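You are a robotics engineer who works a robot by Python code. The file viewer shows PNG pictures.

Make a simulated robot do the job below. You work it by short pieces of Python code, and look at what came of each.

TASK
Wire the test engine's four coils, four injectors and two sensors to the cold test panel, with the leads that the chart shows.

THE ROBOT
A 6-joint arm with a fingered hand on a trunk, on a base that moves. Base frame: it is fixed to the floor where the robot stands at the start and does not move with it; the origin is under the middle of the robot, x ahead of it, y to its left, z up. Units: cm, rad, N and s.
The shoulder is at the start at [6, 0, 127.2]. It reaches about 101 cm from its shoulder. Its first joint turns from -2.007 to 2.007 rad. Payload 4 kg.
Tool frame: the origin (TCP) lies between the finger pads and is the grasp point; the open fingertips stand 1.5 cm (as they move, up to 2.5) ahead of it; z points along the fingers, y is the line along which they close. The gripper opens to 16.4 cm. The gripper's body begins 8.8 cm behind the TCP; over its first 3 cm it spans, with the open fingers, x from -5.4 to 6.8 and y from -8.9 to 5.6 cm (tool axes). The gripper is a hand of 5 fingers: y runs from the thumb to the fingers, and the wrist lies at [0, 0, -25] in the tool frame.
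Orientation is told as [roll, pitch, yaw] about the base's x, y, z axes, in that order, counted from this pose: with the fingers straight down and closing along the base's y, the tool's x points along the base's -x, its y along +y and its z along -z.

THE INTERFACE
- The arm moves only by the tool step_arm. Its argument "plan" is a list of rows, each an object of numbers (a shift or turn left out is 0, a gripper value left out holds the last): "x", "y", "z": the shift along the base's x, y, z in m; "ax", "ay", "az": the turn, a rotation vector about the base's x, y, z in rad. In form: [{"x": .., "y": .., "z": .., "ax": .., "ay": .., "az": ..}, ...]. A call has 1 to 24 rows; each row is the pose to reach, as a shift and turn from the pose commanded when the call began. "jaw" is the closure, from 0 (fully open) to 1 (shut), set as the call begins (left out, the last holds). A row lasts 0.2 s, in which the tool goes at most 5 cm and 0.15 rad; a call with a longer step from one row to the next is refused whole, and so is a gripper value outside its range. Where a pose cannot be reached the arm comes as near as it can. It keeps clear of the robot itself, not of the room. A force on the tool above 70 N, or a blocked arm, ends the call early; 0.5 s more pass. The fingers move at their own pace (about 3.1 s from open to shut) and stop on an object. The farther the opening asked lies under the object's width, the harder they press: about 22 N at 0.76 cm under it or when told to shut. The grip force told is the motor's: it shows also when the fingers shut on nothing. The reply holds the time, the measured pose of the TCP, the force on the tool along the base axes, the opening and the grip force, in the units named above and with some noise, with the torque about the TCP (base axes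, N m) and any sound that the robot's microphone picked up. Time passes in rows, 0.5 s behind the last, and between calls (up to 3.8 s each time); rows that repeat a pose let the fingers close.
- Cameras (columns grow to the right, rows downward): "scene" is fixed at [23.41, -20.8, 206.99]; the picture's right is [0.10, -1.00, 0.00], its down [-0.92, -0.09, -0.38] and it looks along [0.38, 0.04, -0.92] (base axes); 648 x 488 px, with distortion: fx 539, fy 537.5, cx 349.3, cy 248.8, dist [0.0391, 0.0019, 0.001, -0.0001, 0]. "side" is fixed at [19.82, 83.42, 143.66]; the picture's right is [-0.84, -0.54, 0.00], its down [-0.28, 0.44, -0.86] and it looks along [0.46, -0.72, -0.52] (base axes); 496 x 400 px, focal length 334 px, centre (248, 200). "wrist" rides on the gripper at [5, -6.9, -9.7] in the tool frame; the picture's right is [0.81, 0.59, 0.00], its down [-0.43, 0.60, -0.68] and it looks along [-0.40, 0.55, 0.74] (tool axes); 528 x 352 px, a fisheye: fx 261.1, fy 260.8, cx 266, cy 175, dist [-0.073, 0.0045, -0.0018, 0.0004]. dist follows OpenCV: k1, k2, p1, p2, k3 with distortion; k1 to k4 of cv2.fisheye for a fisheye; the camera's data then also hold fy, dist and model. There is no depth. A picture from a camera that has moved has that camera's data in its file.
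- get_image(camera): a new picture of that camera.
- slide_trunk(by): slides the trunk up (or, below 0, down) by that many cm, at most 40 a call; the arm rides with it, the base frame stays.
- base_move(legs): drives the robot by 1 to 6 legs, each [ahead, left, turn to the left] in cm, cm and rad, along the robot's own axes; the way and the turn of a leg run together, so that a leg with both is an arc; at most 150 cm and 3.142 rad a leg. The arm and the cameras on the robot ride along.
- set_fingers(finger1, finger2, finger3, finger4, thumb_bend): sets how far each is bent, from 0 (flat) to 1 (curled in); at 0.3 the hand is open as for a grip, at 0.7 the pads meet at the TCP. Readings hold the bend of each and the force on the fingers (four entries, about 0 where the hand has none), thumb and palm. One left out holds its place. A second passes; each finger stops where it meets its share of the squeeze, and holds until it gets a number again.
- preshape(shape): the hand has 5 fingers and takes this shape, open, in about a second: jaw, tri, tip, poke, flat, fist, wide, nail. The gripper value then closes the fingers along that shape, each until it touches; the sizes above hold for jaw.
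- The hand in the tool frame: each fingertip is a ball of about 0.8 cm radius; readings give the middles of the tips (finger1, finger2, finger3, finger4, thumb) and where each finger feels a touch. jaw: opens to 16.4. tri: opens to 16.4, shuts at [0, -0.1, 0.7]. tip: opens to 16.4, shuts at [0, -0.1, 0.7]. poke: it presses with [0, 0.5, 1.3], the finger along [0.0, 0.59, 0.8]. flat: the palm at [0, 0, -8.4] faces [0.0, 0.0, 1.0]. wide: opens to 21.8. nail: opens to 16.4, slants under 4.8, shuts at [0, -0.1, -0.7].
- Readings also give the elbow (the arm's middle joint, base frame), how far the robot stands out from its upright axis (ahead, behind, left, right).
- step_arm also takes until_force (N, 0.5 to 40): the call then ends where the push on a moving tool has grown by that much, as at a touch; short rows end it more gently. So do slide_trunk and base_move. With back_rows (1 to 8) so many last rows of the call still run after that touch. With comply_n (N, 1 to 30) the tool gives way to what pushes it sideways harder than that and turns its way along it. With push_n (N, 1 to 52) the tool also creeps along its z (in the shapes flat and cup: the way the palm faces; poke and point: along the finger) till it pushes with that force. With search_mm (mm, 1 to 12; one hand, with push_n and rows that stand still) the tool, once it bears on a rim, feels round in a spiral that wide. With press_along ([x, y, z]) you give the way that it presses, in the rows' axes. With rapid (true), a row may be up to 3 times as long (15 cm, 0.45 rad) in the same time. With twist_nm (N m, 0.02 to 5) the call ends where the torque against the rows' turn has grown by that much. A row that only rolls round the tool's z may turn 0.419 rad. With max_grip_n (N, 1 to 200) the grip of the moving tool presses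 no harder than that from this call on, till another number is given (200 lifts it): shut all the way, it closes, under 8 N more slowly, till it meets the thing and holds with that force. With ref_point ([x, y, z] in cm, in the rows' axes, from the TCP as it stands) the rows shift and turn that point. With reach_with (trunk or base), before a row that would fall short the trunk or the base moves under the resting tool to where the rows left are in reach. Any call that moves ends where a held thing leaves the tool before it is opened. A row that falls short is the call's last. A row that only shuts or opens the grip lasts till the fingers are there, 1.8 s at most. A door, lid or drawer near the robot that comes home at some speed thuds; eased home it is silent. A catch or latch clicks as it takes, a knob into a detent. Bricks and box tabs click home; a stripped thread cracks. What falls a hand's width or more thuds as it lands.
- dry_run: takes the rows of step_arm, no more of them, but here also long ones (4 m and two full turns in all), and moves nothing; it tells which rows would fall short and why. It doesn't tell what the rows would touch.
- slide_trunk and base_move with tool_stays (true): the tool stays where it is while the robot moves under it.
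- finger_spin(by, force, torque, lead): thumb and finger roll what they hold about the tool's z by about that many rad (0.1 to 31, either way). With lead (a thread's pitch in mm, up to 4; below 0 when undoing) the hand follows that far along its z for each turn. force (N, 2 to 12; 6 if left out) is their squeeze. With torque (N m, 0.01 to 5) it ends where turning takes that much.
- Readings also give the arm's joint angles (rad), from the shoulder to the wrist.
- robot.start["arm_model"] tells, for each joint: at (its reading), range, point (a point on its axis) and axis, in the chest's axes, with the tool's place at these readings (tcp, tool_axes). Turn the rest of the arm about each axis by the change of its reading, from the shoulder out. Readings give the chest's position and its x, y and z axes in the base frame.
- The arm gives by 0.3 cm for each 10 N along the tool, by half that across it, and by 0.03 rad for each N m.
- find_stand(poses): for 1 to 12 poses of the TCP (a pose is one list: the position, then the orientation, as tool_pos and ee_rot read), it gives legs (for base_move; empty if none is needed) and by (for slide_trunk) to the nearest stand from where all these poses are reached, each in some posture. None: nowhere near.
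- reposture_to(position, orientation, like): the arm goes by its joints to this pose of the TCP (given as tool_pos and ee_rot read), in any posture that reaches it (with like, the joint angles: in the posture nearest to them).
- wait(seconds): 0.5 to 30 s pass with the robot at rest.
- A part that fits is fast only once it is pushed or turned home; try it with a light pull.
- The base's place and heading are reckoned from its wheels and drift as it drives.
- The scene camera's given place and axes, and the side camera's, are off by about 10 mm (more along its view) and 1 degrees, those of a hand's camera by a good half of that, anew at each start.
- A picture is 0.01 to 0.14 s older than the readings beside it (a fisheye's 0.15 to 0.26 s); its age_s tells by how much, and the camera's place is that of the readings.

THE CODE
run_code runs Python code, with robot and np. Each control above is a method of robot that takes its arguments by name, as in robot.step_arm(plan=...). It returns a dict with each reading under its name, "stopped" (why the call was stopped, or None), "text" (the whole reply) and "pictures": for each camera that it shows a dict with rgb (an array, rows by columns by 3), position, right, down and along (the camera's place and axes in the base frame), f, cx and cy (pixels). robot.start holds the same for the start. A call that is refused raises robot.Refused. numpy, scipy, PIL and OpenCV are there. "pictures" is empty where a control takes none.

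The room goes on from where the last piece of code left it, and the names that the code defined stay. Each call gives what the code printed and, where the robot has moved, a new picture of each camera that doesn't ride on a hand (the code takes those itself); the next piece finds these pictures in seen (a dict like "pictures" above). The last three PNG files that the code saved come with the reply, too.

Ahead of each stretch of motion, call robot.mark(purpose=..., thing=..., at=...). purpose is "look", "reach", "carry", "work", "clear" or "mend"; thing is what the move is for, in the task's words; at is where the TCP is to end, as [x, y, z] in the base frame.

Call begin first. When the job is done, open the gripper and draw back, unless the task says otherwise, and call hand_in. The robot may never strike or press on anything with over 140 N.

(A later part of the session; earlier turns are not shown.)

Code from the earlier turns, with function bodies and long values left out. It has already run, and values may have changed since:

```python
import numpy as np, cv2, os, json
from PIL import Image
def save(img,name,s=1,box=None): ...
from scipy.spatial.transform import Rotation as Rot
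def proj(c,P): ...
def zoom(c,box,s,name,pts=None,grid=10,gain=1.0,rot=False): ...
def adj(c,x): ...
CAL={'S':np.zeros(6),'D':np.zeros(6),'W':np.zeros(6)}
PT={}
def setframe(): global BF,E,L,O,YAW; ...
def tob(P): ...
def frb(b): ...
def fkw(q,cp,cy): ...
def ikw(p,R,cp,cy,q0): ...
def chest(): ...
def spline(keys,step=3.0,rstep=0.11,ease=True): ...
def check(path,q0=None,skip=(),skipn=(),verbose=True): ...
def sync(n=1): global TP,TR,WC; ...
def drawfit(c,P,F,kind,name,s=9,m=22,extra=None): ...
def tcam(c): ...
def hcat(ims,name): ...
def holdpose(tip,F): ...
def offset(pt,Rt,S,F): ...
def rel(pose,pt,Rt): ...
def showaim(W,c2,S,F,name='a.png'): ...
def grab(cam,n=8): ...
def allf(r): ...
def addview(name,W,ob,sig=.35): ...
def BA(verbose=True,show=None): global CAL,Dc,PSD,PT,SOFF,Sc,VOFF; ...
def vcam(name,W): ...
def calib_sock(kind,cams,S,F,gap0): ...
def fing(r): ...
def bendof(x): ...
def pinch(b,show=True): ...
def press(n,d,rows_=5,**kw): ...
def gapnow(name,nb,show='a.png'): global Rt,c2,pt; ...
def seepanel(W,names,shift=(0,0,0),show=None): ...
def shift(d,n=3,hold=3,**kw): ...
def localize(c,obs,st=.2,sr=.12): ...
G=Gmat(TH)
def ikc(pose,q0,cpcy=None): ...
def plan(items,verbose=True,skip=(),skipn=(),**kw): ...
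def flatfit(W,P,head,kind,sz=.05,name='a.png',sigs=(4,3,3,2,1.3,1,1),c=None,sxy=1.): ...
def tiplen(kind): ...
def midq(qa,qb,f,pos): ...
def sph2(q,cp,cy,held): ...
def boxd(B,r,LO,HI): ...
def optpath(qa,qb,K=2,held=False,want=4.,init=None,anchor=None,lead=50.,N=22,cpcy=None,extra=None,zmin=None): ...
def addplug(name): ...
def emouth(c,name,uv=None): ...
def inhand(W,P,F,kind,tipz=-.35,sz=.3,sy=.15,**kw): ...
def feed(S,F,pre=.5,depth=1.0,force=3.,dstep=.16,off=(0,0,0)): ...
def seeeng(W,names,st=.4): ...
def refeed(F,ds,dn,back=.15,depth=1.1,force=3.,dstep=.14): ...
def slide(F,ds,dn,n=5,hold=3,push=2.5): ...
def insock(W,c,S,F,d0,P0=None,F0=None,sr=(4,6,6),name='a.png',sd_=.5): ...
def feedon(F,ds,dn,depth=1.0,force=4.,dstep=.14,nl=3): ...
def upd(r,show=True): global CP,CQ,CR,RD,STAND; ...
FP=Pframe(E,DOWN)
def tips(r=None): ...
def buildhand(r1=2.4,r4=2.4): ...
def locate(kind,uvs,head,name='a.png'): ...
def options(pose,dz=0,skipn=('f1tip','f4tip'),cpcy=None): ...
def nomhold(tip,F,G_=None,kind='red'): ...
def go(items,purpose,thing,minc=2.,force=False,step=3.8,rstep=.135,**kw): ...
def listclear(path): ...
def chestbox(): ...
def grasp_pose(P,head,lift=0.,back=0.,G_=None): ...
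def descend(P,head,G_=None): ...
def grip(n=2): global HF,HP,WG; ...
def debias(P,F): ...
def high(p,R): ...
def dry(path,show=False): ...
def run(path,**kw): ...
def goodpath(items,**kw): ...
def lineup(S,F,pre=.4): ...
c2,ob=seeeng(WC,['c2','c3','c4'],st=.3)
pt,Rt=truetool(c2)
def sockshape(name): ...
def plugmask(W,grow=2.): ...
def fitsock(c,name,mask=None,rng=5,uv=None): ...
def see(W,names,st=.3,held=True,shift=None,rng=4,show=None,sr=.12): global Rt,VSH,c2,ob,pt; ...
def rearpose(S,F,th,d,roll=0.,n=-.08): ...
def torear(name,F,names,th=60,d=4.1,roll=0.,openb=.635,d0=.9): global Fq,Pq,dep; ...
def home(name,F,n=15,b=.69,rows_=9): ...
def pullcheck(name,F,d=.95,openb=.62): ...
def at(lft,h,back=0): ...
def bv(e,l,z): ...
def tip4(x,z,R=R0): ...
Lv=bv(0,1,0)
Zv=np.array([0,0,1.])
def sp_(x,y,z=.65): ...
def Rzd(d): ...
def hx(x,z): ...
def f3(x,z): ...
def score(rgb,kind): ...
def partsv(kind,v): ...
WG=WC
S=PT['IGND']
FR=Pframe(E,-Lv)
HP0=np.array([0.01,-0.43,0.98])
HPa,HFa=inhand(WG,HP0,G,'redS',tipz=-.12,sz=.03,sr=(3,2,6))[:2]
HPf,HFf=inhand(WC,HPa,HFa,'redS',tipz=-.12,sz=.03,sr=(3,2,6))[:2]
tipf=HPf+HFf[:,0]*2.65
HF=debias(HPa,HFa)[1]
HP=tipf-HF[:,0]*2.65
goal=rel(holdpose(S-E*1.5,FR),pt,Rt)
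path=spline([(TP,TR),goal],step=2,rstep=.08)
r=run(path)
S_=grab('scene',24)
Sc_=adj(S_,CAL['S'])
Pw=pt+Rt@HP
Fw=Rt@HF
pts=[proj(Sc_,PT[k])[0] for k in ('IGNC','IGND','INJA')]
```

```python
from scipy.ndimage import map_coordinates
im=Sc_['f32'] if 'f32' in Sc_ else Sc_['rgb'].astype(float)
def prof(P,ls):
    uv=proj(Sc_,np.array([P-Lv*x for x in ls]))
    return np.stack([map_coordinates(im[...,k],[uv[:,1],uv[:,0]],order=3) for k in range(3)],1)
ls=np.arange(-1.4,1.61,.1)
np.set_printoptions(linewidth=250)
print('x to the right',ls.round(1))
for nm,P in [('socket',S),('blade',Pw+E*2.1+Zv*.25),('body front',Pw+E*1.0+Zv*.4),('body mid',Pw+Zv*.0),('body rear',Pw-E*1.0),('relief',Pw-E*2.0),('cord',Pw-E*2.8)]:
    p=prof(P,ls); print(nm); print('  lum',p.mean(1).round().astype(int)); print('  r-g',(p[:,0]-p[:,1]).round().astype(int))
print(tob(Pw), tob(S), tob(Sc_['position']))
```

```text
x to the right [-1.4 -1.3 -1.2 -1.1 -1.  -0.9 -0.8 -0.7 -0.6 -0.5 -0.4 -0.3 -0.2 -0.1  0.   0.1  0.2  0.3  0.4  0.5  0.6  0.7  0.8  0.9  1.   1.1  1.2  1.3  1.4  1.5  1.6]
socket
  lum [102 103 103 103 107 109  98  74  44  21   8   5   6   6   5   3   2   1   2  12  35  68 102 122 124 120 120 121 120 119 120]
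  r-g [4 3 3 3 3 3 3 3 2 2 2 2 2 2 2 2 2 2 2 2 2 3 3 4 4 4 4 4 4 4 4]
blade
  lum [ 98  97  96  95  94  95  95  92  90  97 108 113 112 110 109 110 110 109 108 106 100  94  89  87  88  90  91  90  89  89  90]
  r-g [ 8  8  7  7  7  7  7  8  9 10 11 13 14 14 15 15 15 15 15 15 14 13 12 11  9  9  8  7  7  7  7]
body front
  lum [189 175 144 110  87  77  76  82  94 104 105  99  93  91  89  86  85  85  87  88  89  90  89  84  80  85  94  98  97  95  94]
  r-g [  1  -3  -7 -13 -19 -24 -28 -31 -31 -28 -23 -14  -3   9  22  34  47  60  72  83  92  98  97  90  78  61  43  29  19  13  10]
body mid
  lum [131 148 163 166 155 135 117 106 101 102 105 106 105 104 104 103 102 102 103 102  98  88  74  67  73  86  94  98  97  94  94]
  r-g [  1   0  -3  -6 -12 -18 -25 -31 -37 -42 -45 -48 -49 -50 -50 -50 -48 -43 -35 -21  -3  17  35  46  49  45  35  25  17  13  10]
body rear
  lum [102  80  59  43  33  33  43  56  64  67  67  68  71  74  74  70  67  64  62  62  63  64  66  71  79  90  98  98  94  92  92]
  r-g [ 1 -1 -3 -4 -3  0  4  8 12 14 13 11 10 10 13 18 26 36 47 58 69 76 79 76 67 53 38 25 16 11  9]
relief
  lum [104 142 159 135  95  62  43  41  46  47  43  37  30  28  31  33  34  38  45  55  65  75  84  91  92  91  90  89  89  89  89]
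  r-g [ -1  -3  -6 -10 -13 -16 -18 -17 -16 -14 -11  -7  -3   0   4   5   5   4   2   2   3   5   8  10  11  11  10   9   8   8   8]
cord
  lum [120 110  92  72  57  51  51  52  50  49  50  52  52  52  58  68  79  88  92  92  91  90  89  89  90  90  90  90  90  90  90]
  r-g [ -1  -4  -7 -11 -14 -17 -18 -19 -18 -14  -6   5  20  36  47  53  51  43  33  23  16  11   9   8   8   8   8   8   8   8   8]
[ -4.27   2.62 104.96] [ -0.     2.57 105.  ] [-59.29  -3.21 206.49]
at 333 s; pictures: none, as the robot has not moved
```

```python
HP=HP+HF[:,2]*.14
lineup(S,FR,.45); sync(8)
see(WC,['IGNB','IGNC','IGND','INJA','INJB'],show='b.png')
offset(pt,Rt,S,FR); showaim(WC,c2,S,FR,'a.png')
S_=grab('scene',16); Sc_=adj(S_,CAL['S'])
drawfit(Sc_,pt+Rt@HP,Rt@HF,'redS','c.png',12,m=16,extra=pts) 
```

```text
t=333.8 q [ 0.38  0.52  2.2   0.64 -1.18  1.28] stop:  ['touch: [[0.54, -0.08, 0.33], -, -, [-0.78, -0.17, 0.38], -]']
   err [ 0.12 -0.1   0.04] [0.14 0.35 0.19] bench [ -3.96   3.03 105.01]
   bend 0.7 0.69 f1 [ 1.15 -0.11  0.67] f4 [-1.4  -0.25  0.63] forces [7.4, 0.1, 0.0, 7.4, 0.1, 0.0] F bench [ 0.9  0.1 -0.8]
view shift (bench) [-0.07  0.12 -0.02] rot [ 0.06 -0.06 -0.03] sd [0.03 0.02 0.02] res {'IGNB': [0.1, 0.1], 'IGNC': [-0.2, -0.3], 'IGND': [0.0, 0.2], 'INJA': [-0.0, 0.1], 'INJB': [0.2, 0.1]}
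   total view shift [0.02 0.22 0.02]
tip from socket (along,side,down) [-0.43  0.01  0.01] angles [ 0.2  0.2 -0.3]
at 334 s; pictures: scene, side, b.png, a.png, c.png
```

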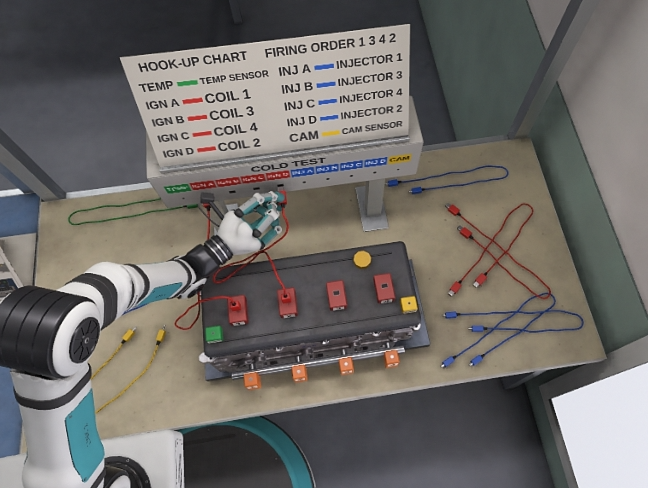

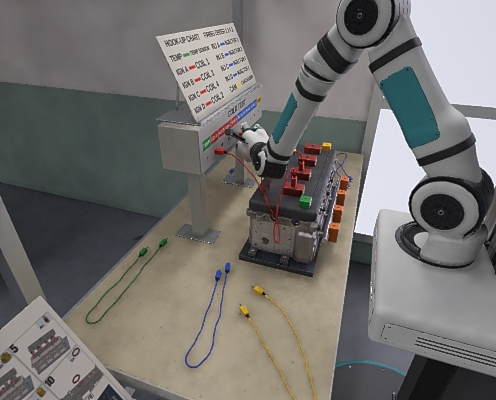

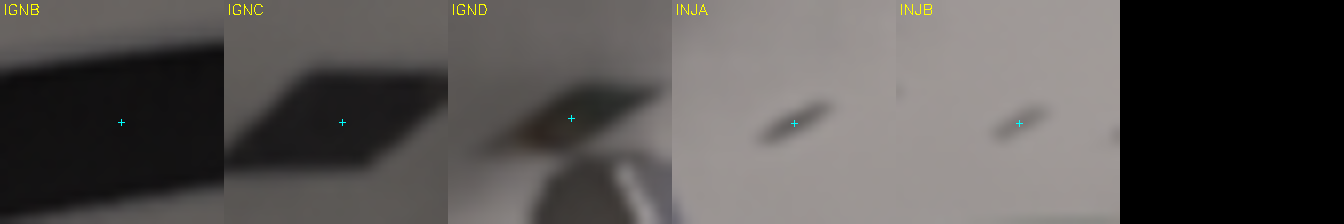

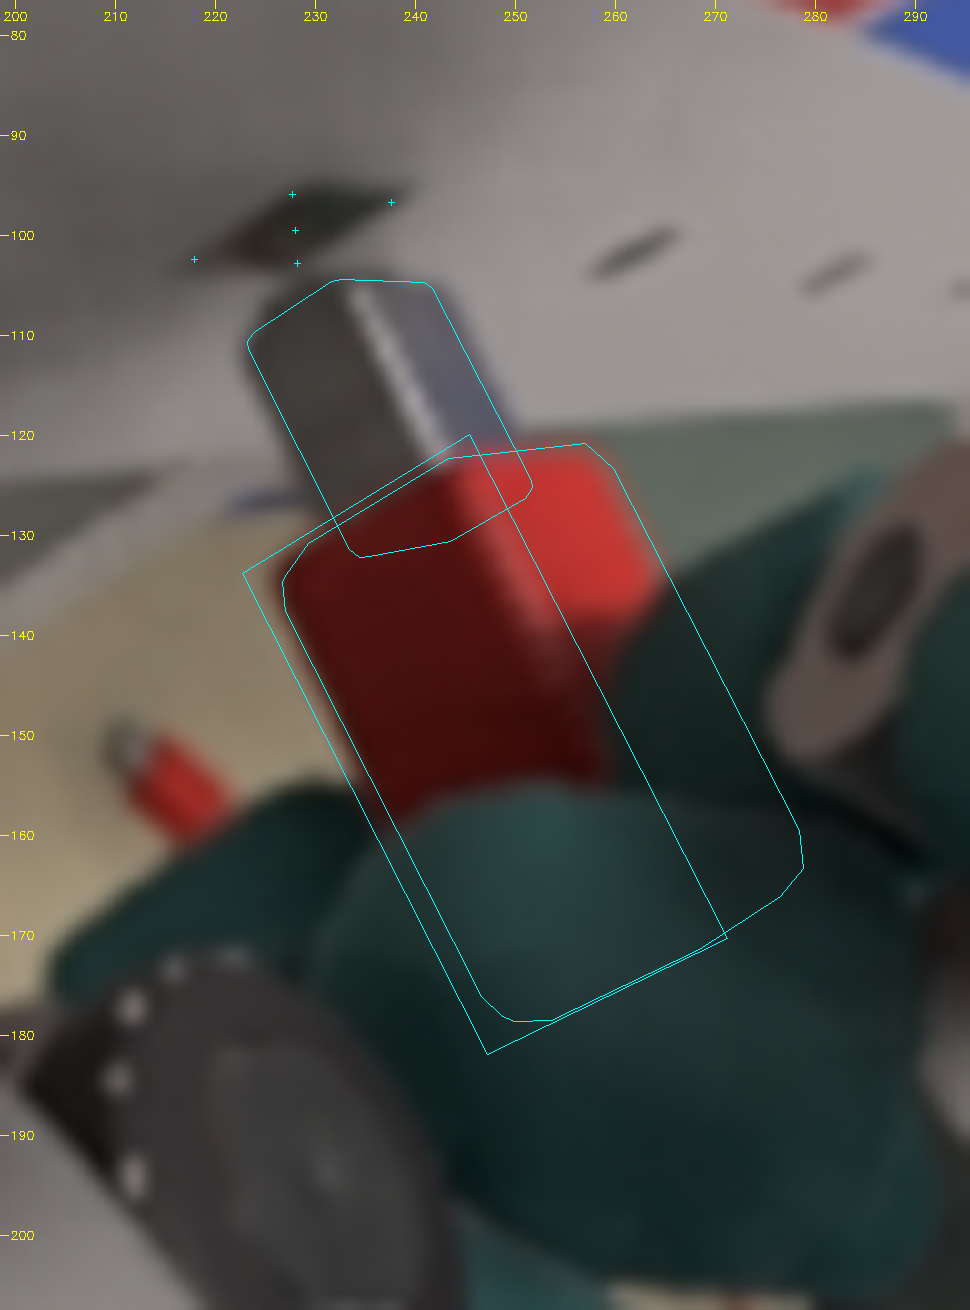

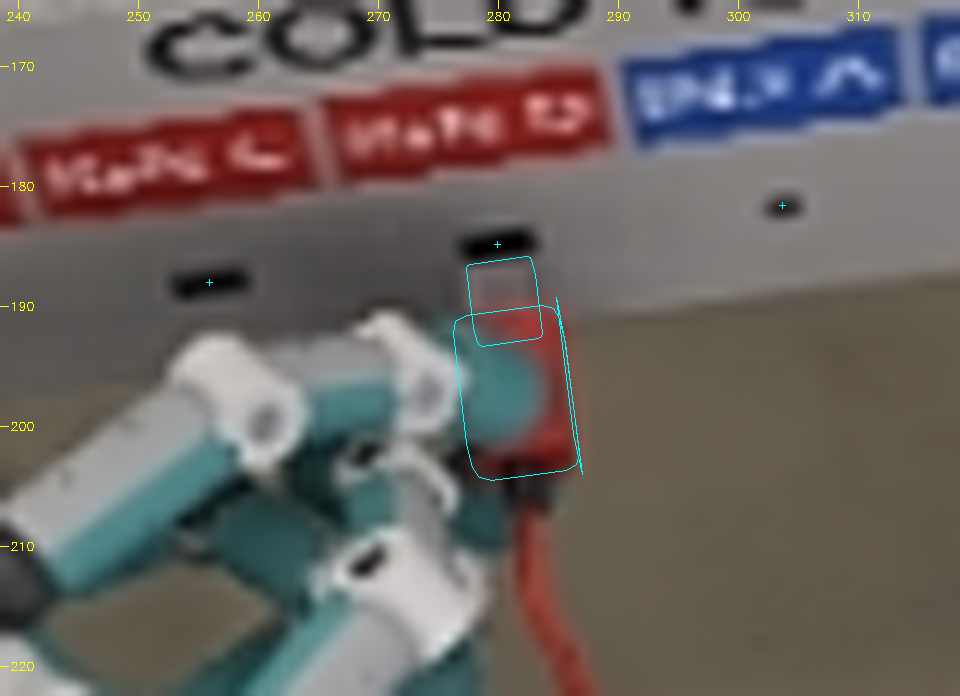

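```python
robot.mark(purpose='work',thing='plug in IGN D',at=(TP+E*1.3).round(1).tolist())
feedon(FR,0,0,1.3,3.5); sync(6); print(RD['text'][-300:] if 'heard' in RD['text'] else '')
see(WC,['IGNB','IGNC','INJA','INJB'],st=.1)
offset(pt,Rt,S,FR); showaim(WC,c2,S,FR,'a.png')
```

```text
t=336.3 q [ 0.36  0.53  2.17  0.66 -1.17  1.27] stop: stopped in row 9: the force on the tool changed by as much as was asked; th ['touch: [[0.64, 0.13, 0.31], -, -, [-0.76, -0.02, 0.39], -]']
   bend 0.7 0.69 f1 [1.11 0.11 0.6 ] f4 [-1.31 -0.11  0.74] forces [8.0, 0.1, 0.0, 8.5, 0.1, 0.0] F bench [-0.7 -0.8 -0.1]
   moved [ 0.93 -0.08 -0.2 ]

view shift (bench) [ 0.11 -0.14  0.09] rot [ 0.06 -0.04 -0.06] sd [0.03 0.02 0.02] res {'IGNB': [0.1, -0.1], 'IGNC': [-0.1, 0.1], 'INJA': [0.1, 0.0], 'INJB': [0.0, 0.1]}
   total view shift [0.13 0.08 0.11]
tip from socket (along,side,down) [ 0.61  0.02 -0.05] angles [ 0.2  0.1 -0.3]
at 336 s; pictures: scene, side, a.png
```

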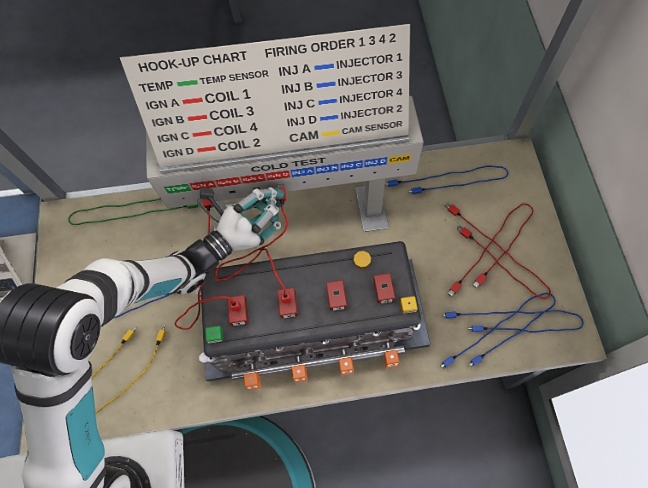

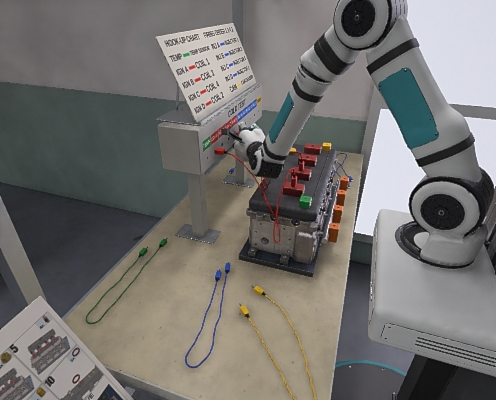

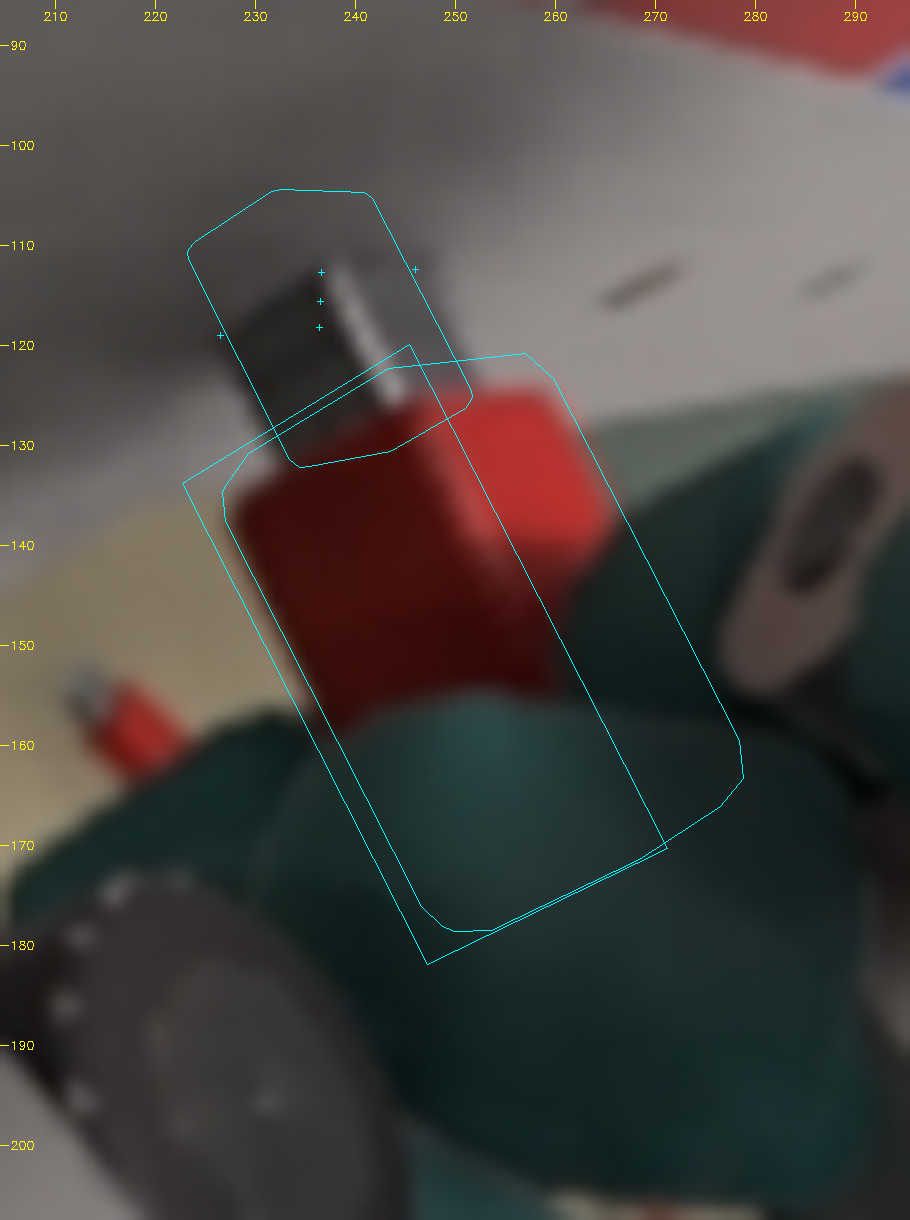

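```python
S_=grab('scene',16); Sc_=adj(S_,CAL['S']); D_=grab('side',16); Dc_=adj(D_,CAL['D'])
cw=pt+Rt@np.array([5,-6.9,-9.7]); print('lens',tob(cw),'sphere',tob(pt+Rt@np.array([5.6,-7.7,-10.7])))
b=tob(cw); foot=frb(np.array([0,b[1]+1,b[2]+.5]))
zoom(Sc_,(180,170,250,240),14,'a.png',pts=[proj(Sc_,cw)[0],proj(Sc_,foot)[0]])
zoom(Dc_,(205,110,275,170),14,'b.png',pts=[proj(Dc_,cw)[0],proj(Dc_,foot)[0]],gain=1.3)
```

```text
lens [ -2.54  15.16 110.17] sphere [ -2.42  16.43 110.78]
at 336 s; pictures: a.png, b.png
```

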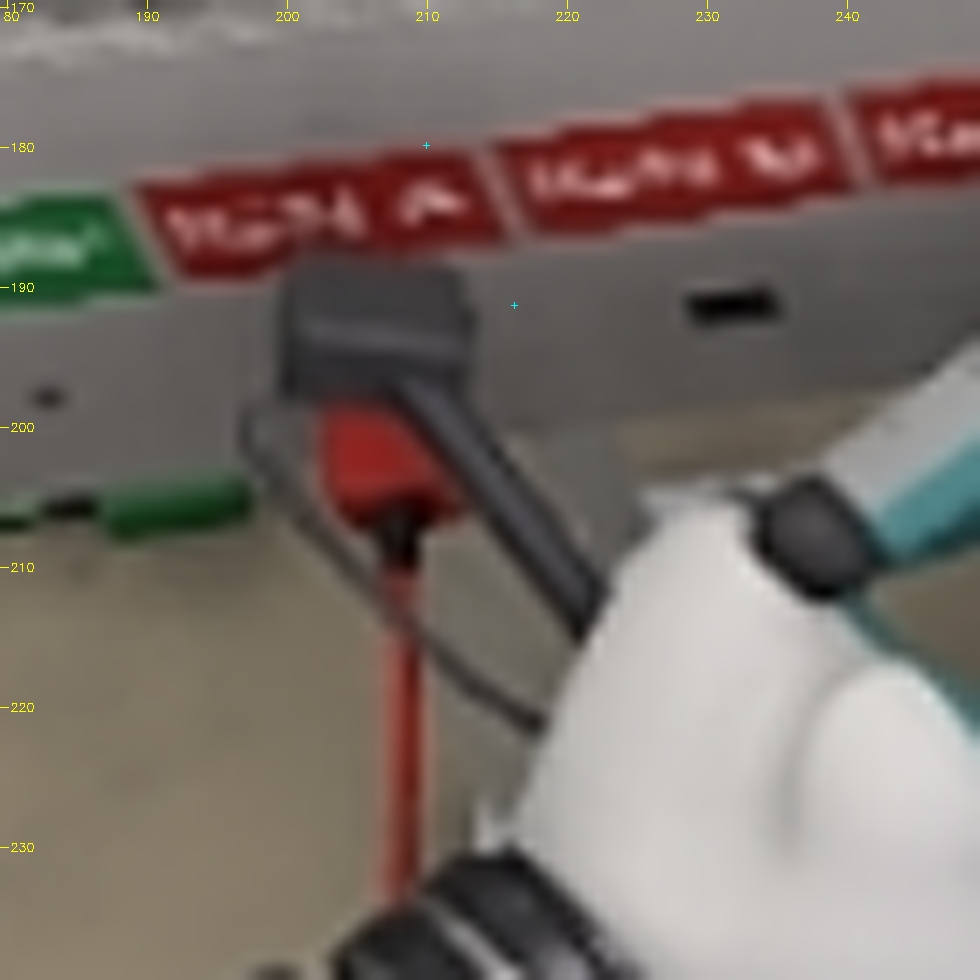

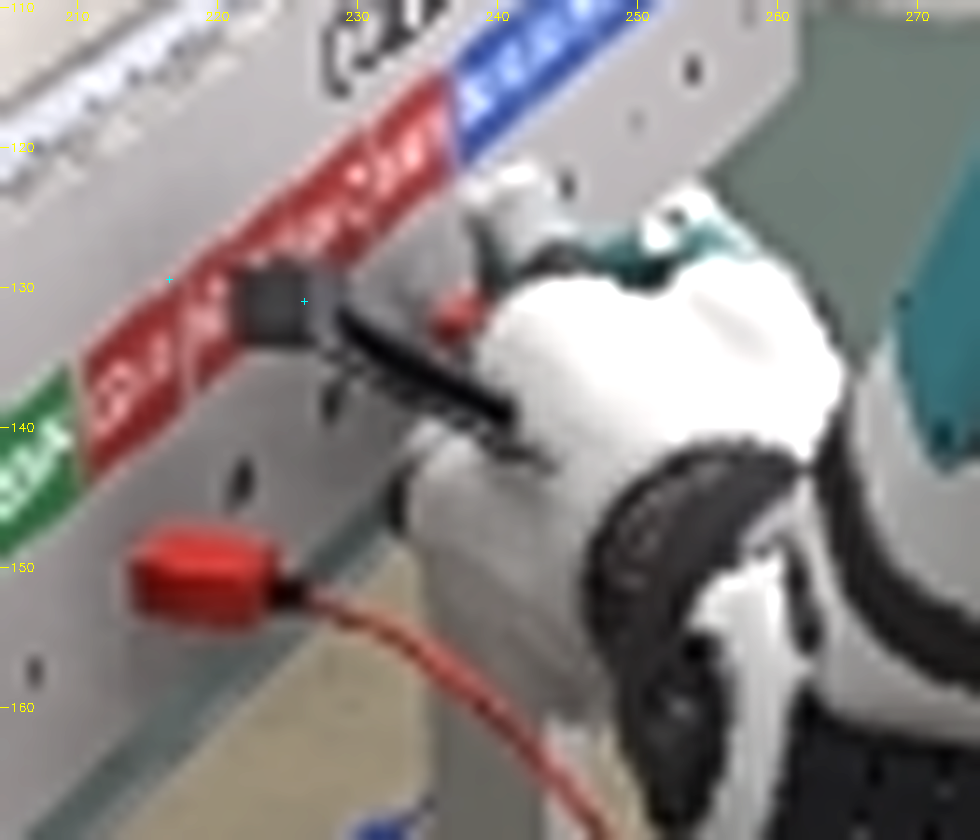

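```python
r=shift(E*1.15,n=5,hold=2); sync(6); print([l for l in RD['text'].split('\n') if 'heard' in l or 'mean' in l])
see(WC,['IGNB','IGNC','INJA','INJB'],st=.15)
offset(pt,Rt,S,FR); showaim(WC,c2,S,FR,'a.png')
```

```text
t=337.7 q [ 0.35  0.55  2.13  0.67 -1.16  1.25] stop:  ['touch: [[0.53, 0.28, 0.25], -, -, [-0.73, 0.07, 0.39], -]']
   bend 0.71 0.69 f1 [1.08 0.23 0.5 ] f4 [-1.33 -0.07  0.72] forces [8.1, 0.1, 0.0, 8.1, 0.0, 0.0] F bench [-4.8  1.  -0.1]
   bench [ -1.93   3.18 105.  ]
['mean force: [-4.9, -0.21, -0.12]']
view shift (bench) [-0.14  0.07  0.11] rot [ 0.17  0.14 -0.02] sd [0.05 0.02 0.03] res {'IGNB': [-0.2, 0.2], 'IGNC': [18.8, -20.2], 'INJA': [-1.1, 0.4], 'INJB': [-0.0, 0.4]}
   total view shift [-0.01  0.15  0.22]
tip from socket (along,side,down) [ 1.57  0.15 -0.09] angles [ 0.4  0.1 -0.3]
at 338 s; pictures: scene, side, a.png
```

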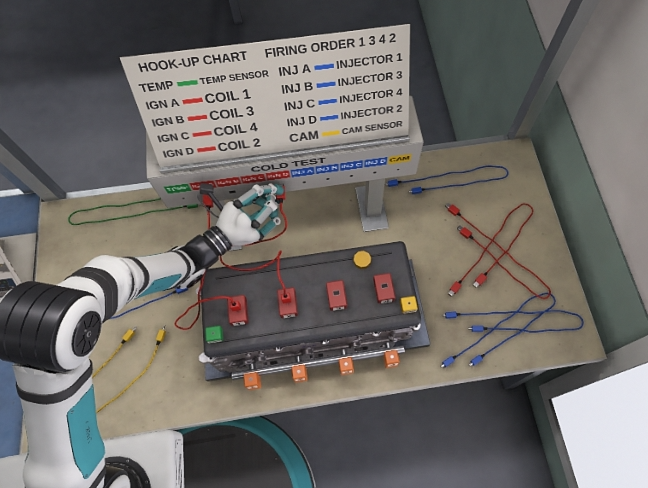

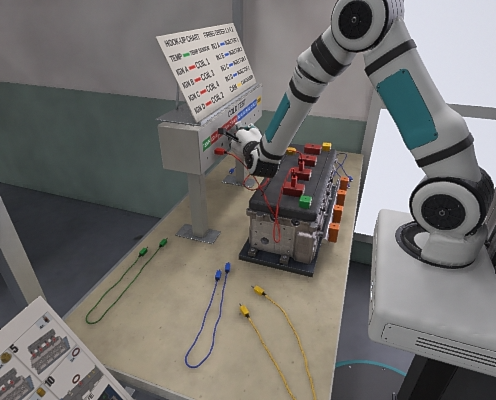

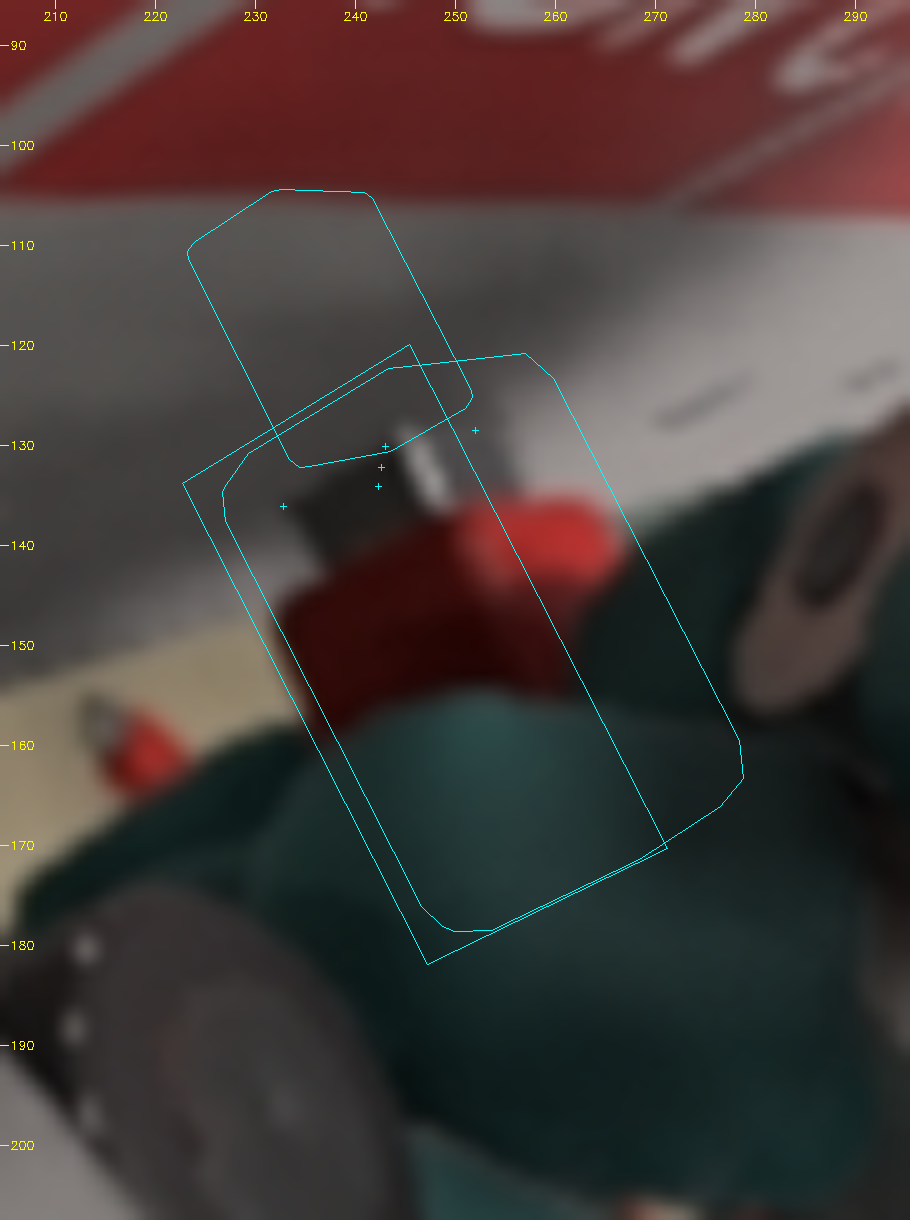

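```python
print(np.abs(Rot.from_rotvec(E*np.pi/2).as_matrix()@FR-FP).max())
def Fr(rho): return Rot.from_rotvec(E*np.radians(rho)).as_matrix()@FR
see(WC,['IGNB','INJB'],st=.1,shift=np.array([.05,.12,.12])) if False else None
keys=[(TP,TR)]+[rel(rearpose(S,Fr(rho),th,d),pt,Rt) for rho,th,d in [(4,38,2.9),(25,45,3.9),(55,53,4.1),(90,60,4.1)]]
path=spline(keys,step=1.5,rstep=.13); check(path); listclear(path); print(dry(path))
```

```text
2.220446049250313e-16
rows 15 margin -1.06 dq 0.36 q end [ 0.88  0.36  2.01 -1.49 -0.73  4.06] min clear [(-0.2, 'loop2', 'wrist', 0), (0.4, 'loop2', 'wrist', 1)] end (3.1, 'panel', 'f4tip', 14)
0 [ -3.   3. 105.] [ 0.37  0.54  2.16  0.63 -1.16  1.3 ] [(-0.2, 'loop2', 'wrist'), (0.4, 'CIGNA', 'flange')]
2 [ -4.   3. 105.] [ 0.45  0.43  2.25  0.46 -1.    1.51] [(2.2, 'loop2', 'hous'), (2.3, 'Pc1', 'wrist')]
4 [ -5.   3. 105.] [ 0.52  0.32  2.26  0.3  -0.72  1.72] [(2.9, 'panel', 'f4tip'), (4.5, 'Pc1', 'hous')]
6 [ -5.   3. 105.] [ 0.61  0.27  2.24 -0.02 -0.52  2.13] [(3.0, 'panel', 'f4tip'), (6.2, 'CIGNA', 'kn')]
8 [ -5.   3. 105.] [ 0.7   0.25  2.19 -0.57 -0.42  2.78] [(3.1, 'panel', 'f4tip'), (6.6, 'Pc2', 'lobe')]
10 [ -5.   3. 105.] [ 0.77  0.28  2.12 -1.12 -0.48  3.44] [(3.1, 'panel', 'f1tip'), (6.6, 'Pc2', 'lobe')]
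12 [ -5.   2. 105.] [ 0.84  0.32  2.06 -1.39 -0.62  3.85] [(3.1, 'panel', 'f1tip'), (6.6, 'Pc2', 'lobe')]
14 [ -5.   2. 105.] [ 0.88  0.36  2.01 -1.49 -0.73  4.06] [(3.1, 'panel', 'f4tip'), (6.5, 'Pc2', 'lobe')]
   dry: would fall short: row 11, 12, 13, 14, 15 (row 11: joint 6 at its end (1 is at the shoulder); short by 0.2 cm and 0.157 rad; another posture of the arm reaches the last pose; with reach_with the robot looks for a place from which the rows are in reach)
fingertips at the last pose, as now bent (base frame): [[75.8, -4.5, 104.8], [74.1, -4.3, 107.5], [73.9, -3.3, 107.3], [75.5, -2.1, 104.9], [70.7, -
False
at 338 s; pictures: scene, side
```

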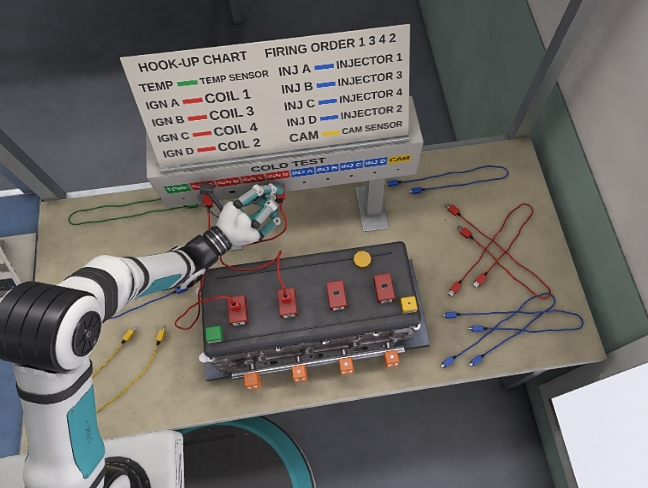

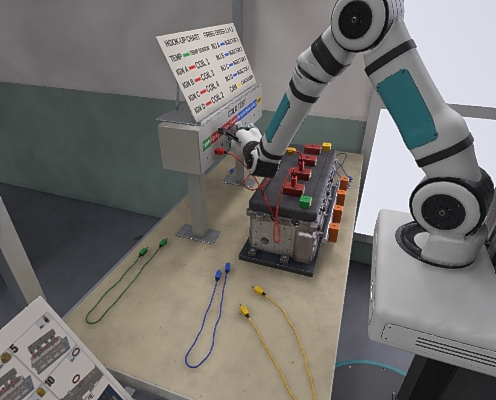

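```python
from scipy.optimize import least_squares
cp,cy=chest()
def qof(rho,th,d,q0): return np.array(ikc(rel(rearpose(S,Fr(rho),th,d),pt,Rt),q0))
best_=None
for rho in range(50,85,3):
    for th in range(20,46,2):
        p,R=rel(rearpose(S,Fr(rho),th,4.1),pt,Rt); q,e=ikw(p,R,cp,cy,np.array([.6,.25,2.2,1.2,-.1,1.1]))
        if e<.002 and (best_ is None or abs(q[4])<abs(best_[2][4])): best_=(rho,th,q)
print(best_)
qs=best_[2].copy(); sm=qs[3]+qs[5]; qs[3]=1.15; qs[5]=sm-1.15; qs[4]=0
qe=qof(90,60,4.1,np.array([.88,.36,2.01,1.65,.73,.92])); qa=qof(6,35,3.0,CQ); qb=qof(30,32,4.0,qa)
print(qa,qb,qs,qe)
path=goodpath([qa,qb,qs,qe]); listclear(path)
for p,R in path:
    p_,R_=pt+Rt@TR.T@(p-TP),Rt@TR.T@R
    x=[(p_+R_@np.array([s*2.1,-.7,1.0])-S) for s in (1,-1)]
    print([(round(v@E,1),round(v@Lv,1),round(v[2],1)) for v in x])
```

```text
(59, 38, array([0.61, 0.22, 2.07, 0.87, 0.03, 1.47]))
[ 0.38  0.49  2.19  0.65 -1.11  1.36] [ 0.42  0.3   2.17  0.91 -0.61  1.29] [0.61 0.22 2.07 1.15 0.   1.19] [0.88 0.36 2.01 1.65 0.73 0.92]
rows 14 margin 0.28 dq 0.17 q end [0.88 0.36 2.01 1.65 0.73 0.92] min clear [(0.3, 'loop2', 'wrist', 0), (2.0, 'panel', 'cam', 1)] end (3.1, 'panel', 'f4tip', 13)
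   way [[-3, 3, 105], [-4, 2, 106], [-4, 2, 106], [-5, 3, 106], [-5, 3, 105], [-5, 3, 105], [-5, 2, 105], [-5, 2, 106], [-5, 2, 105], [-5, 3, 105], [-5, 3, 105], [-5, 3, 105], [-5, 3, 105], [-5, 2, 105]] min|j6| 0.034
0 [ -3.   3. 105.] [ 0.37  0.52  2.18  0.66 -1.13  1.33] [(0.3, 'loop2', 'wrist'), (0.6, 'CIGNA', 'palm')]
2 [ -4.   2. 106.] [ 0.4   0.36  2.18  0.8  -0.83  1.32] [(2.1, 'panel', 'cam'), (3.4, 'ch1', 'cam')]
4 [ -5.   3. 105.] [ 0.43  0.29  2.16  0.95 -0.53  1.28] [(2.5, 'panel', 'cam'), (3.5, 'ch1', 'cam')]
6 [ -5.   2. 105.] [ 0.54  0.24  2.1   1.07 -0.2   1.23] [(2.8, 'panel', 'f4tip'), (4.3, 'ch1', 'cam')]
8 [ -5.   2. 105.] [0.65 0.23 2.05 1.21 0.12 1.17] [(3.1, 'panel', 'f4tip'), (5.8, 'ch1', 'cam')]
10 [ -5.   3. 105.] [0.75 0.26 2.03 1.39 0.4  1.07] [(3.1, 'panel', 'f4tip'), (7.3, 'ch1', 'cam')]
12 [ -5.   3. 105.] [0.85 0.34 2.01 1.6  0.67 0.95] [(3.0, 'panel', 'f1tip'), (7.1, 'Pc2', 'lobe')]
[(np.float64(-2.2), np.float64(0.3), np.float64(1.9)), (np.float64(-2.2), np.float64(0.6), np.float64(-2.3))]
[(np.float64(-2.9), np.float64(-0.9), np.float64(3.4)), (np.float64(-2.9), np.float64(-0.1), np.float64(-0.7))]
[(np.float64(-3.4), np.float64(-1.3), np.float64(3.2)), (np.float64(-3.4), np.float64(0.1), np.float64(-0.8))]
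[(np.float64(-3.6), np.float64(-1.0), np.float64(2.4)), (np.float64(-3.6), np.float64(0.8), np.float64(-1.4))]
[(np.float64(-3.7), np.float64(-0.7), np.float64(1.4)), (np.float64(-3.7), np.float64(1.7), np.float64(-2.1))]
[(np.float64(-3.6), np.float64(-1.1), np.float64(1.2)), (np.float64(-3.6), np.float64(1.7), np.float64(-1.9))]
[(np.float64(-3.7), np.float64(-1.9), np.float64(1.6)), (np.float64(-3.6), np.float64(1.2), np.float64(-1.1))]
[(np.float64(-3.9), np.float64(-2.3), np.float64(1.8)), (np.float64(-3.8), np.float64(1.1), np.float64(-0.6))]
[(np.float64(-4.0), np.float64(-2.0), np.float64(1.3)), (np.float64(-3.9), np.float64(1.7), np.float64(-0.6))]
[(np.float64(-4.0), np.float64(-1.6), np.float64(0.9)), (np.float64(-3.9), np.float64(2.3), np.float64(-0.5))]
[(np.float64(-3.9), np.float64(-1.3), np.float64(0.8)), (np.float64(-3.8), np.float64(2.8), np.float64(-0.2))]
[(np.float64(-3.8), np.float64(-1.3), np.float64(0.6)), (np.float64(-3.8), np.float64(2.8), np.float64(0.1))]
[(np.float64(-3.8), np.float64(-1.7), np.float64(0.5)), (np.float64(-3.8), np.float64(2.5), np.float64(0.3))]
[(np.float64(-3.9), np.float64(-2.1), np.float64(0.3)), (np.float64(-3.9), np.float64(2.1), np.float64(0.3))]
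at 338 s; pictures: scene, side
```

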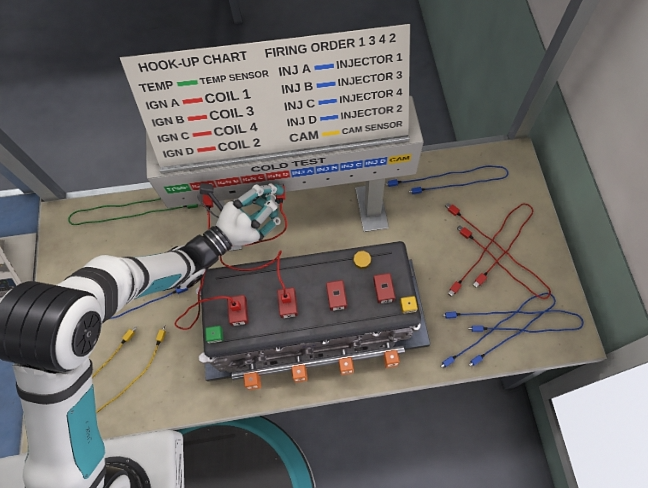

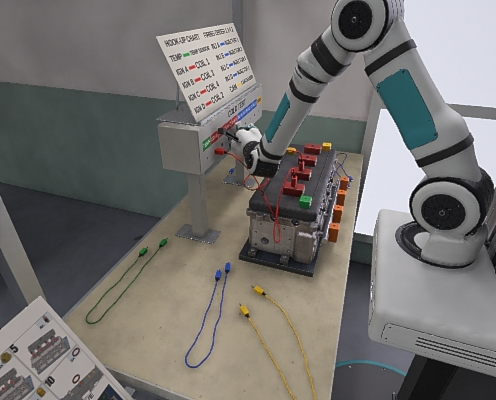

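```python
from scipy.interpolate import PchipInterpolator
x_=fkw(CQ,cp,cy); print(type(x_),len(x_))
def pinned(qs_,ts,pts_,n,tp):
    """wrist joints interpolated, arm joints solved so that tool point tp follows pts_(u)"""
    cp,cy=chest(); f=PchipInterpolator(ts,np.array(qs_)); out=[]
    p_,R_=fkw(CQ,cp,cy)[:2]; dp=TP-p_; dR=TR@R_.T
    for u in np.linspace(0,1,n+1)[1:]:
        q=f(u).copy()
        def res(x):
            qq=q.copy(); qq[:3]=x; p,R=fkw(qq,cp,cy)[:2]; return p+R@tp-pts_(u)
        q[:3]=least_squares(res,q[:3]).x; out.append(tuple(fkw(q,cp,cy)[:2]))
    return out
tp=np.array([0,-.7,1.0]); c0=TP+TR@tp; pe=rel(rearpose(S,FP,60,4.1),pt,Rt); c1_=pe[0]+pe[1]@tp
print(tob(c0),tob(c1_))
def cpt(u):
    w=min(1,u/.3); w=w*(2-w); ce=c0+E*((c1_-c0)@E)
    return c0+E*((c1_-c0)@E)*w+(c1_-ce)*u
for n in (15,16,14):
    path=pinned([np.array(CQ),qa,qb,qs,qe],[0,.1,.3,.6,1],cpt,n,tp); path[-1]=pe
    q=CQ; j=[]
    for p,R in path: q,e=ikw(p,R,cp,cy,q); j.append(q[3:].round(2).tolist())
    print(n,j)
    if min(abs(a[1]) for a in j)>.03: break
check(path); print(dry(path))
for p,R in path:
    p_,R_=pt+Rt@TR.T@(p-TP),Rt@TR.T@R
    x=[(p_+R_@np.array([s*2.1,-.7,1.0])-S) for s in (1,-1)]
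    print([[float(round(v@E,1)),float(round(v@Lv,1)),float(round(v[2],1))] for v in x])
```

```text
<class 'tuple'> 4
[ -0.79   2.76 104.93] [ -3.91   2.4  105.13]
15 [[0.65, -1.13, 1.34], [0.67, -1.07, 1.35], [0.76, -0.9, 1.33], [0.87, -0.7, 1.3], [0.94, -0.54, 1.28], [1.0, -0.4, 1.26], [1.04, -0.26, 1.24], [1.09, -0.13, 1.22], [1.1, -0.0, 1.24], [1.22, 0.13, 1.16], [1.29, 0.25, 1.12], [1.37, 0.38, 1.08], [1.46, 0.5, 1.03], [1.55, 0.62, 0.98], [1.65, 0.73, 0.92]]
16 [[0.65, -1.14, 1.34], [0.66, -1.08, 1.35], [0.74, -0.94, 1.34], [0.84, -0.75, 1.31], [0.93, -0.58, 1.29], [0.98, -0.45, 1.27], [1.02, -0.32, 1.25], [1.07, -0.19, 1.23], [1.11, -0.07, 1.21], [1.17, 0.05, 1.19], [1.24, 0.17, 1.15], [1.31, 0.28, 1.11], [1.39, 0.4, 1.07], [1.47, 0.51, 1.02], [1.56, 0.62, 0.97], [1.65, 0.73, 0.92]]
rows 16 margin 0.28 dq 0.19 q end [0.88 0.36 2.01 1.65 0.73 0.92] min clear [(0.4, 'loop2', 'wrist', 0), (1.4, 'CIGNA', 'palm', 1)] end (3.1, 'panel', 'f4tip', 15)
True
[[-2.0, 0.2, 2.2], [-2.0, 0.5, -2.0]]
[[-2.9, 0.1, 2.2], [-2.9, 0.6, -2.0]]
[[-3.5, -0.2, 2.2], [-3.5, 0.8, -1.9]]
[[-3.8, -0.6, 2.1], [-3.9, 1.1, -1.8]]
[[-3.9, -0.8, 2.0], [-3.9, 1.3, -1.6]]
[[-3.9, -1.1, 1.8], [-3.9, 1.5, -1.5]]
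[[-4.0, -1.2, 1.7], [-3.9, 1.7, -1.3]]
[[-4.0, -1.4, 1.6], [-3.9, 1.8, -1.2]]
[[-4.0, -1.5, 1.4], [-3.9, 1.9, -1.0]]
[[-4.0, -1.7, 1.3], [-3.9, 2.0, -0.8]]
[[-4.0, -1.8, 1.1], [-3.9, 2.0, -0.6]]
[[-4.0, -1.9, 0.9], [-3.9, 2.1, -0.4]]
[[-4.0, -2.0, 0.8], [-3.9, 2.1, -0.2]]
[[-4.0, -2.0, 0.6], [-3.9, 2.1, -0.0]]
[[-3.9, -2.1, 0.4], [-3.9, 2.1, 0.1]]
[[-3.9, -2.1, 0.3], [-3.9, 2.1, 0.3]]
at 338 s; pictures: scene, side
```

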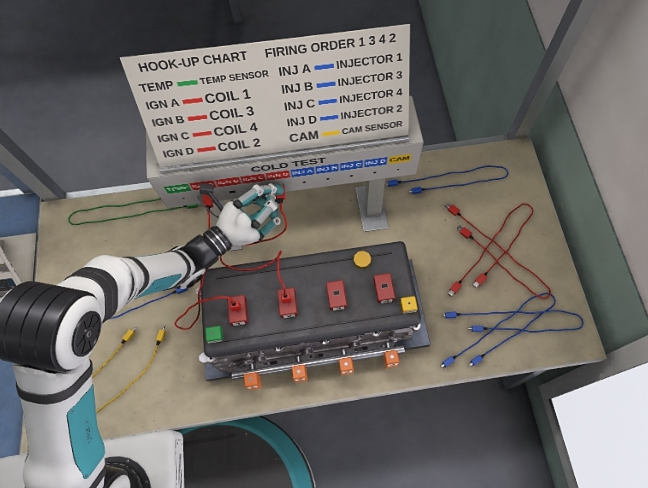

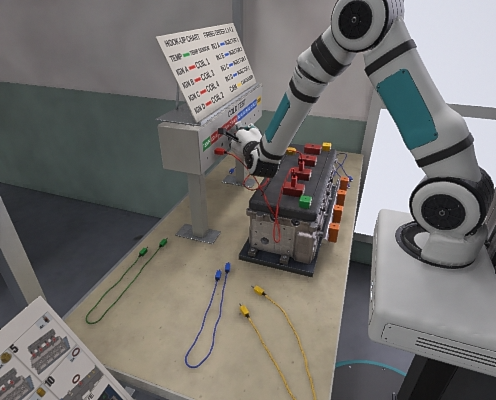

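```python
robot.mark(purpose='work',thing='plug in IGN D: move the tips behind it to press home',at=pe[0].round(1).tolist())
r=shift(-E*.5,n=1,hold=0); pinch(.63); sync(2)
c0=TP+TR@tp; print(tob(c0))
path=pinned([np.array(CQ),qa,qb,qs,qe],[0,.1,.3,.6,1],cpt,16,tp); path[-1]=pe
check(path)
r=run(path); fing(r); sync(8)
KIND='red'
see(WC,['IGNB','IGNC','INJA','INJB'],st=.3,held=False,show='b.png')
o=insock(WC,c2,S,FP,.8); save(WC['rgb'],'w.png',2)
```

```text
t=338.5 q [ 0.36  0.54  2.14  0.66 -1.16  1.26] stop:  ['touch: [[0.57, 0.03, 0.29], -, -, [-0.78, -0.15, 0.41], -]']
   bend 0.71 0.69 f1 [1.04 0.05 0.61] f4 [-1.35 -0.02  0.74] forces [8.1, 0.1, 0.1, 8.3, 0.0, 0.0] F bench [-0.7 -0.7 -1. ]
   bench [ -2.23   3.08 105.04]
t=339.8 q [ 0.36  0.54  2.14  0.66 -1.16  1.26] stop:  
   bend 0.63 0.63 f1 [ 2.18 -0.6   0.88] f4 [-2.22 -0.64  0.89] forces [0.0, 0.0, 0.0, 0.1, 0.1, 0.0] F bench [ 0.3 -0.1 -0.1]
[ -1.11   2.64 104.98]
rows 16 margin 0.27 dq 0.19 q end [0.88 0.36 2.01 1.65 0.73 0.92] min clear [(0.4, 'loop2', 'wrist', 0), (1.5, 'CIGNA', 'palm', 1)] end (3.1, 'panel', 'f4tip', 15)
Traceback (most recent call last):
  File "code207", line 7, in <module>
    r=run(path); fing(r); sync(8)
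  File "code130", line 12, in run
    seg=path[i:i+m]; r=upd(robot.step_arm(plan=rows(seg,p0,R0),**kw)); p0,R0=seg[-1]
                           ~~~~~~~~~~~~~~^^^^^^^^^^^^^^^^^^^^^^^^^^^
Refused: row 4 steps farther than a row can; nothing moved
at 340 s; pictures: scene, side
```

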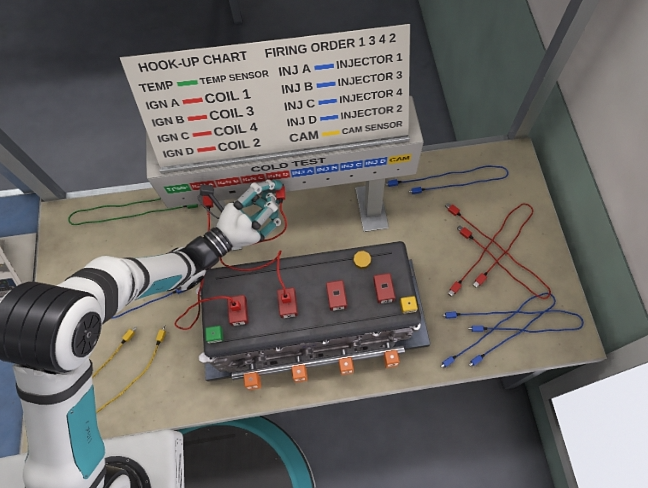

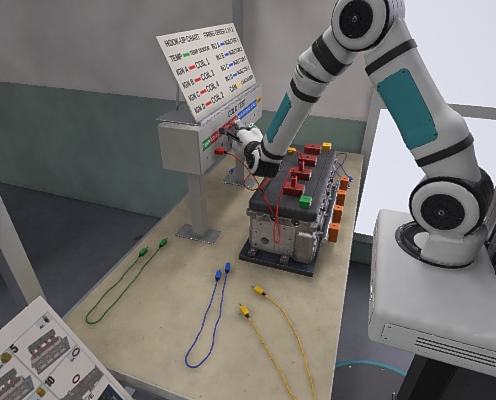

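```python
def maxstep(path):
    P=[(TP,TR)]+list(path)
    return max(np.linalg.norm(b[0]-a[0]) for a,b in zip(P,P[1:])), max(Rot.from_matrix(b[1]@a[1].T).magnitude() for a,b in zip(P,P[1:]))
def minj6(path):
    cp,cy=chest(); q=CQ; m=9
    for p,R in path: q,e=ikw(p,R,cp,cy,q); m=min(m,abs(q[4]))
    return m
for n in (16,15,17,18):
    path=pinned([np.array(CQ),qa,qb,qs,qe],[0,.09,.35,.65,1],cpt,n,tp); path[-1]=pe
    print(n,maxstep(path),minj6(path))
    if maxstep(path)[1]<.146 and minj6(path)>.03: break
check(path)
r=run(path); fing(r); sync(8)
KIND='red'
see(WC,['IGNB','IGNC','INJA','INJB'],st=.3,held=False,show='b.png')
o=insock(WC,c2,S,FP,.8); save(WC['rgb'],'w.png',2)
```

```text
16 (np.float64(1.0460723890397892), 0.13403807320871053) 0.051600558180733294
rows 16 margin 0.28 dq 0.14 q end [0.88 0.36 2.01 1.65 0.73 0.92] min clear [(0.5, 'loop2', 'wrist', 0), (1.5, 'CIGNA', 'palm', 1)] end (3.1, 'panel', 'f4tip', 15)
t=343.5 q [0.88 0.36 2.02 1.66 0.73 0.92] stop:  
   err [ 0.06 -0.13  0.15] [-0.02  0.02 -0.31] bench [ -5.09   2.26 105.17]
   bend 0.63 0.63 f1 [ 2.03 -0.59  0.98] f4 [-2.04 -0.72  0.93] forces [0.0, 0.1, 0.0, 0.0, 0.0, 0.1] F bench [-0.3 -0.3 -0.4]
view shift (bench) [ 0.06  0.05 -0.19] rot [ 0.   -0.07  0.07] sd [0.04 0.04 0.03] res {'IGNB': [0.2, 0.0], 'IGNC': [0.0, 0.1], 'INJA': [-0.1, 0.0], 'INJB': [0.0, -0.1]}
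   total view shift [0.05 0.21 0.02]
depth 0.82 centre [-1.82 -0.17  0.1 ] angles [0.4 2.6 4.4] cost 21 tips from socket [[-3.91, 2.15, -0.22], [-3.87, -1.92, -0.34]]
at 343 s; pictures: scene, side, b.png, a.png, w.png
```

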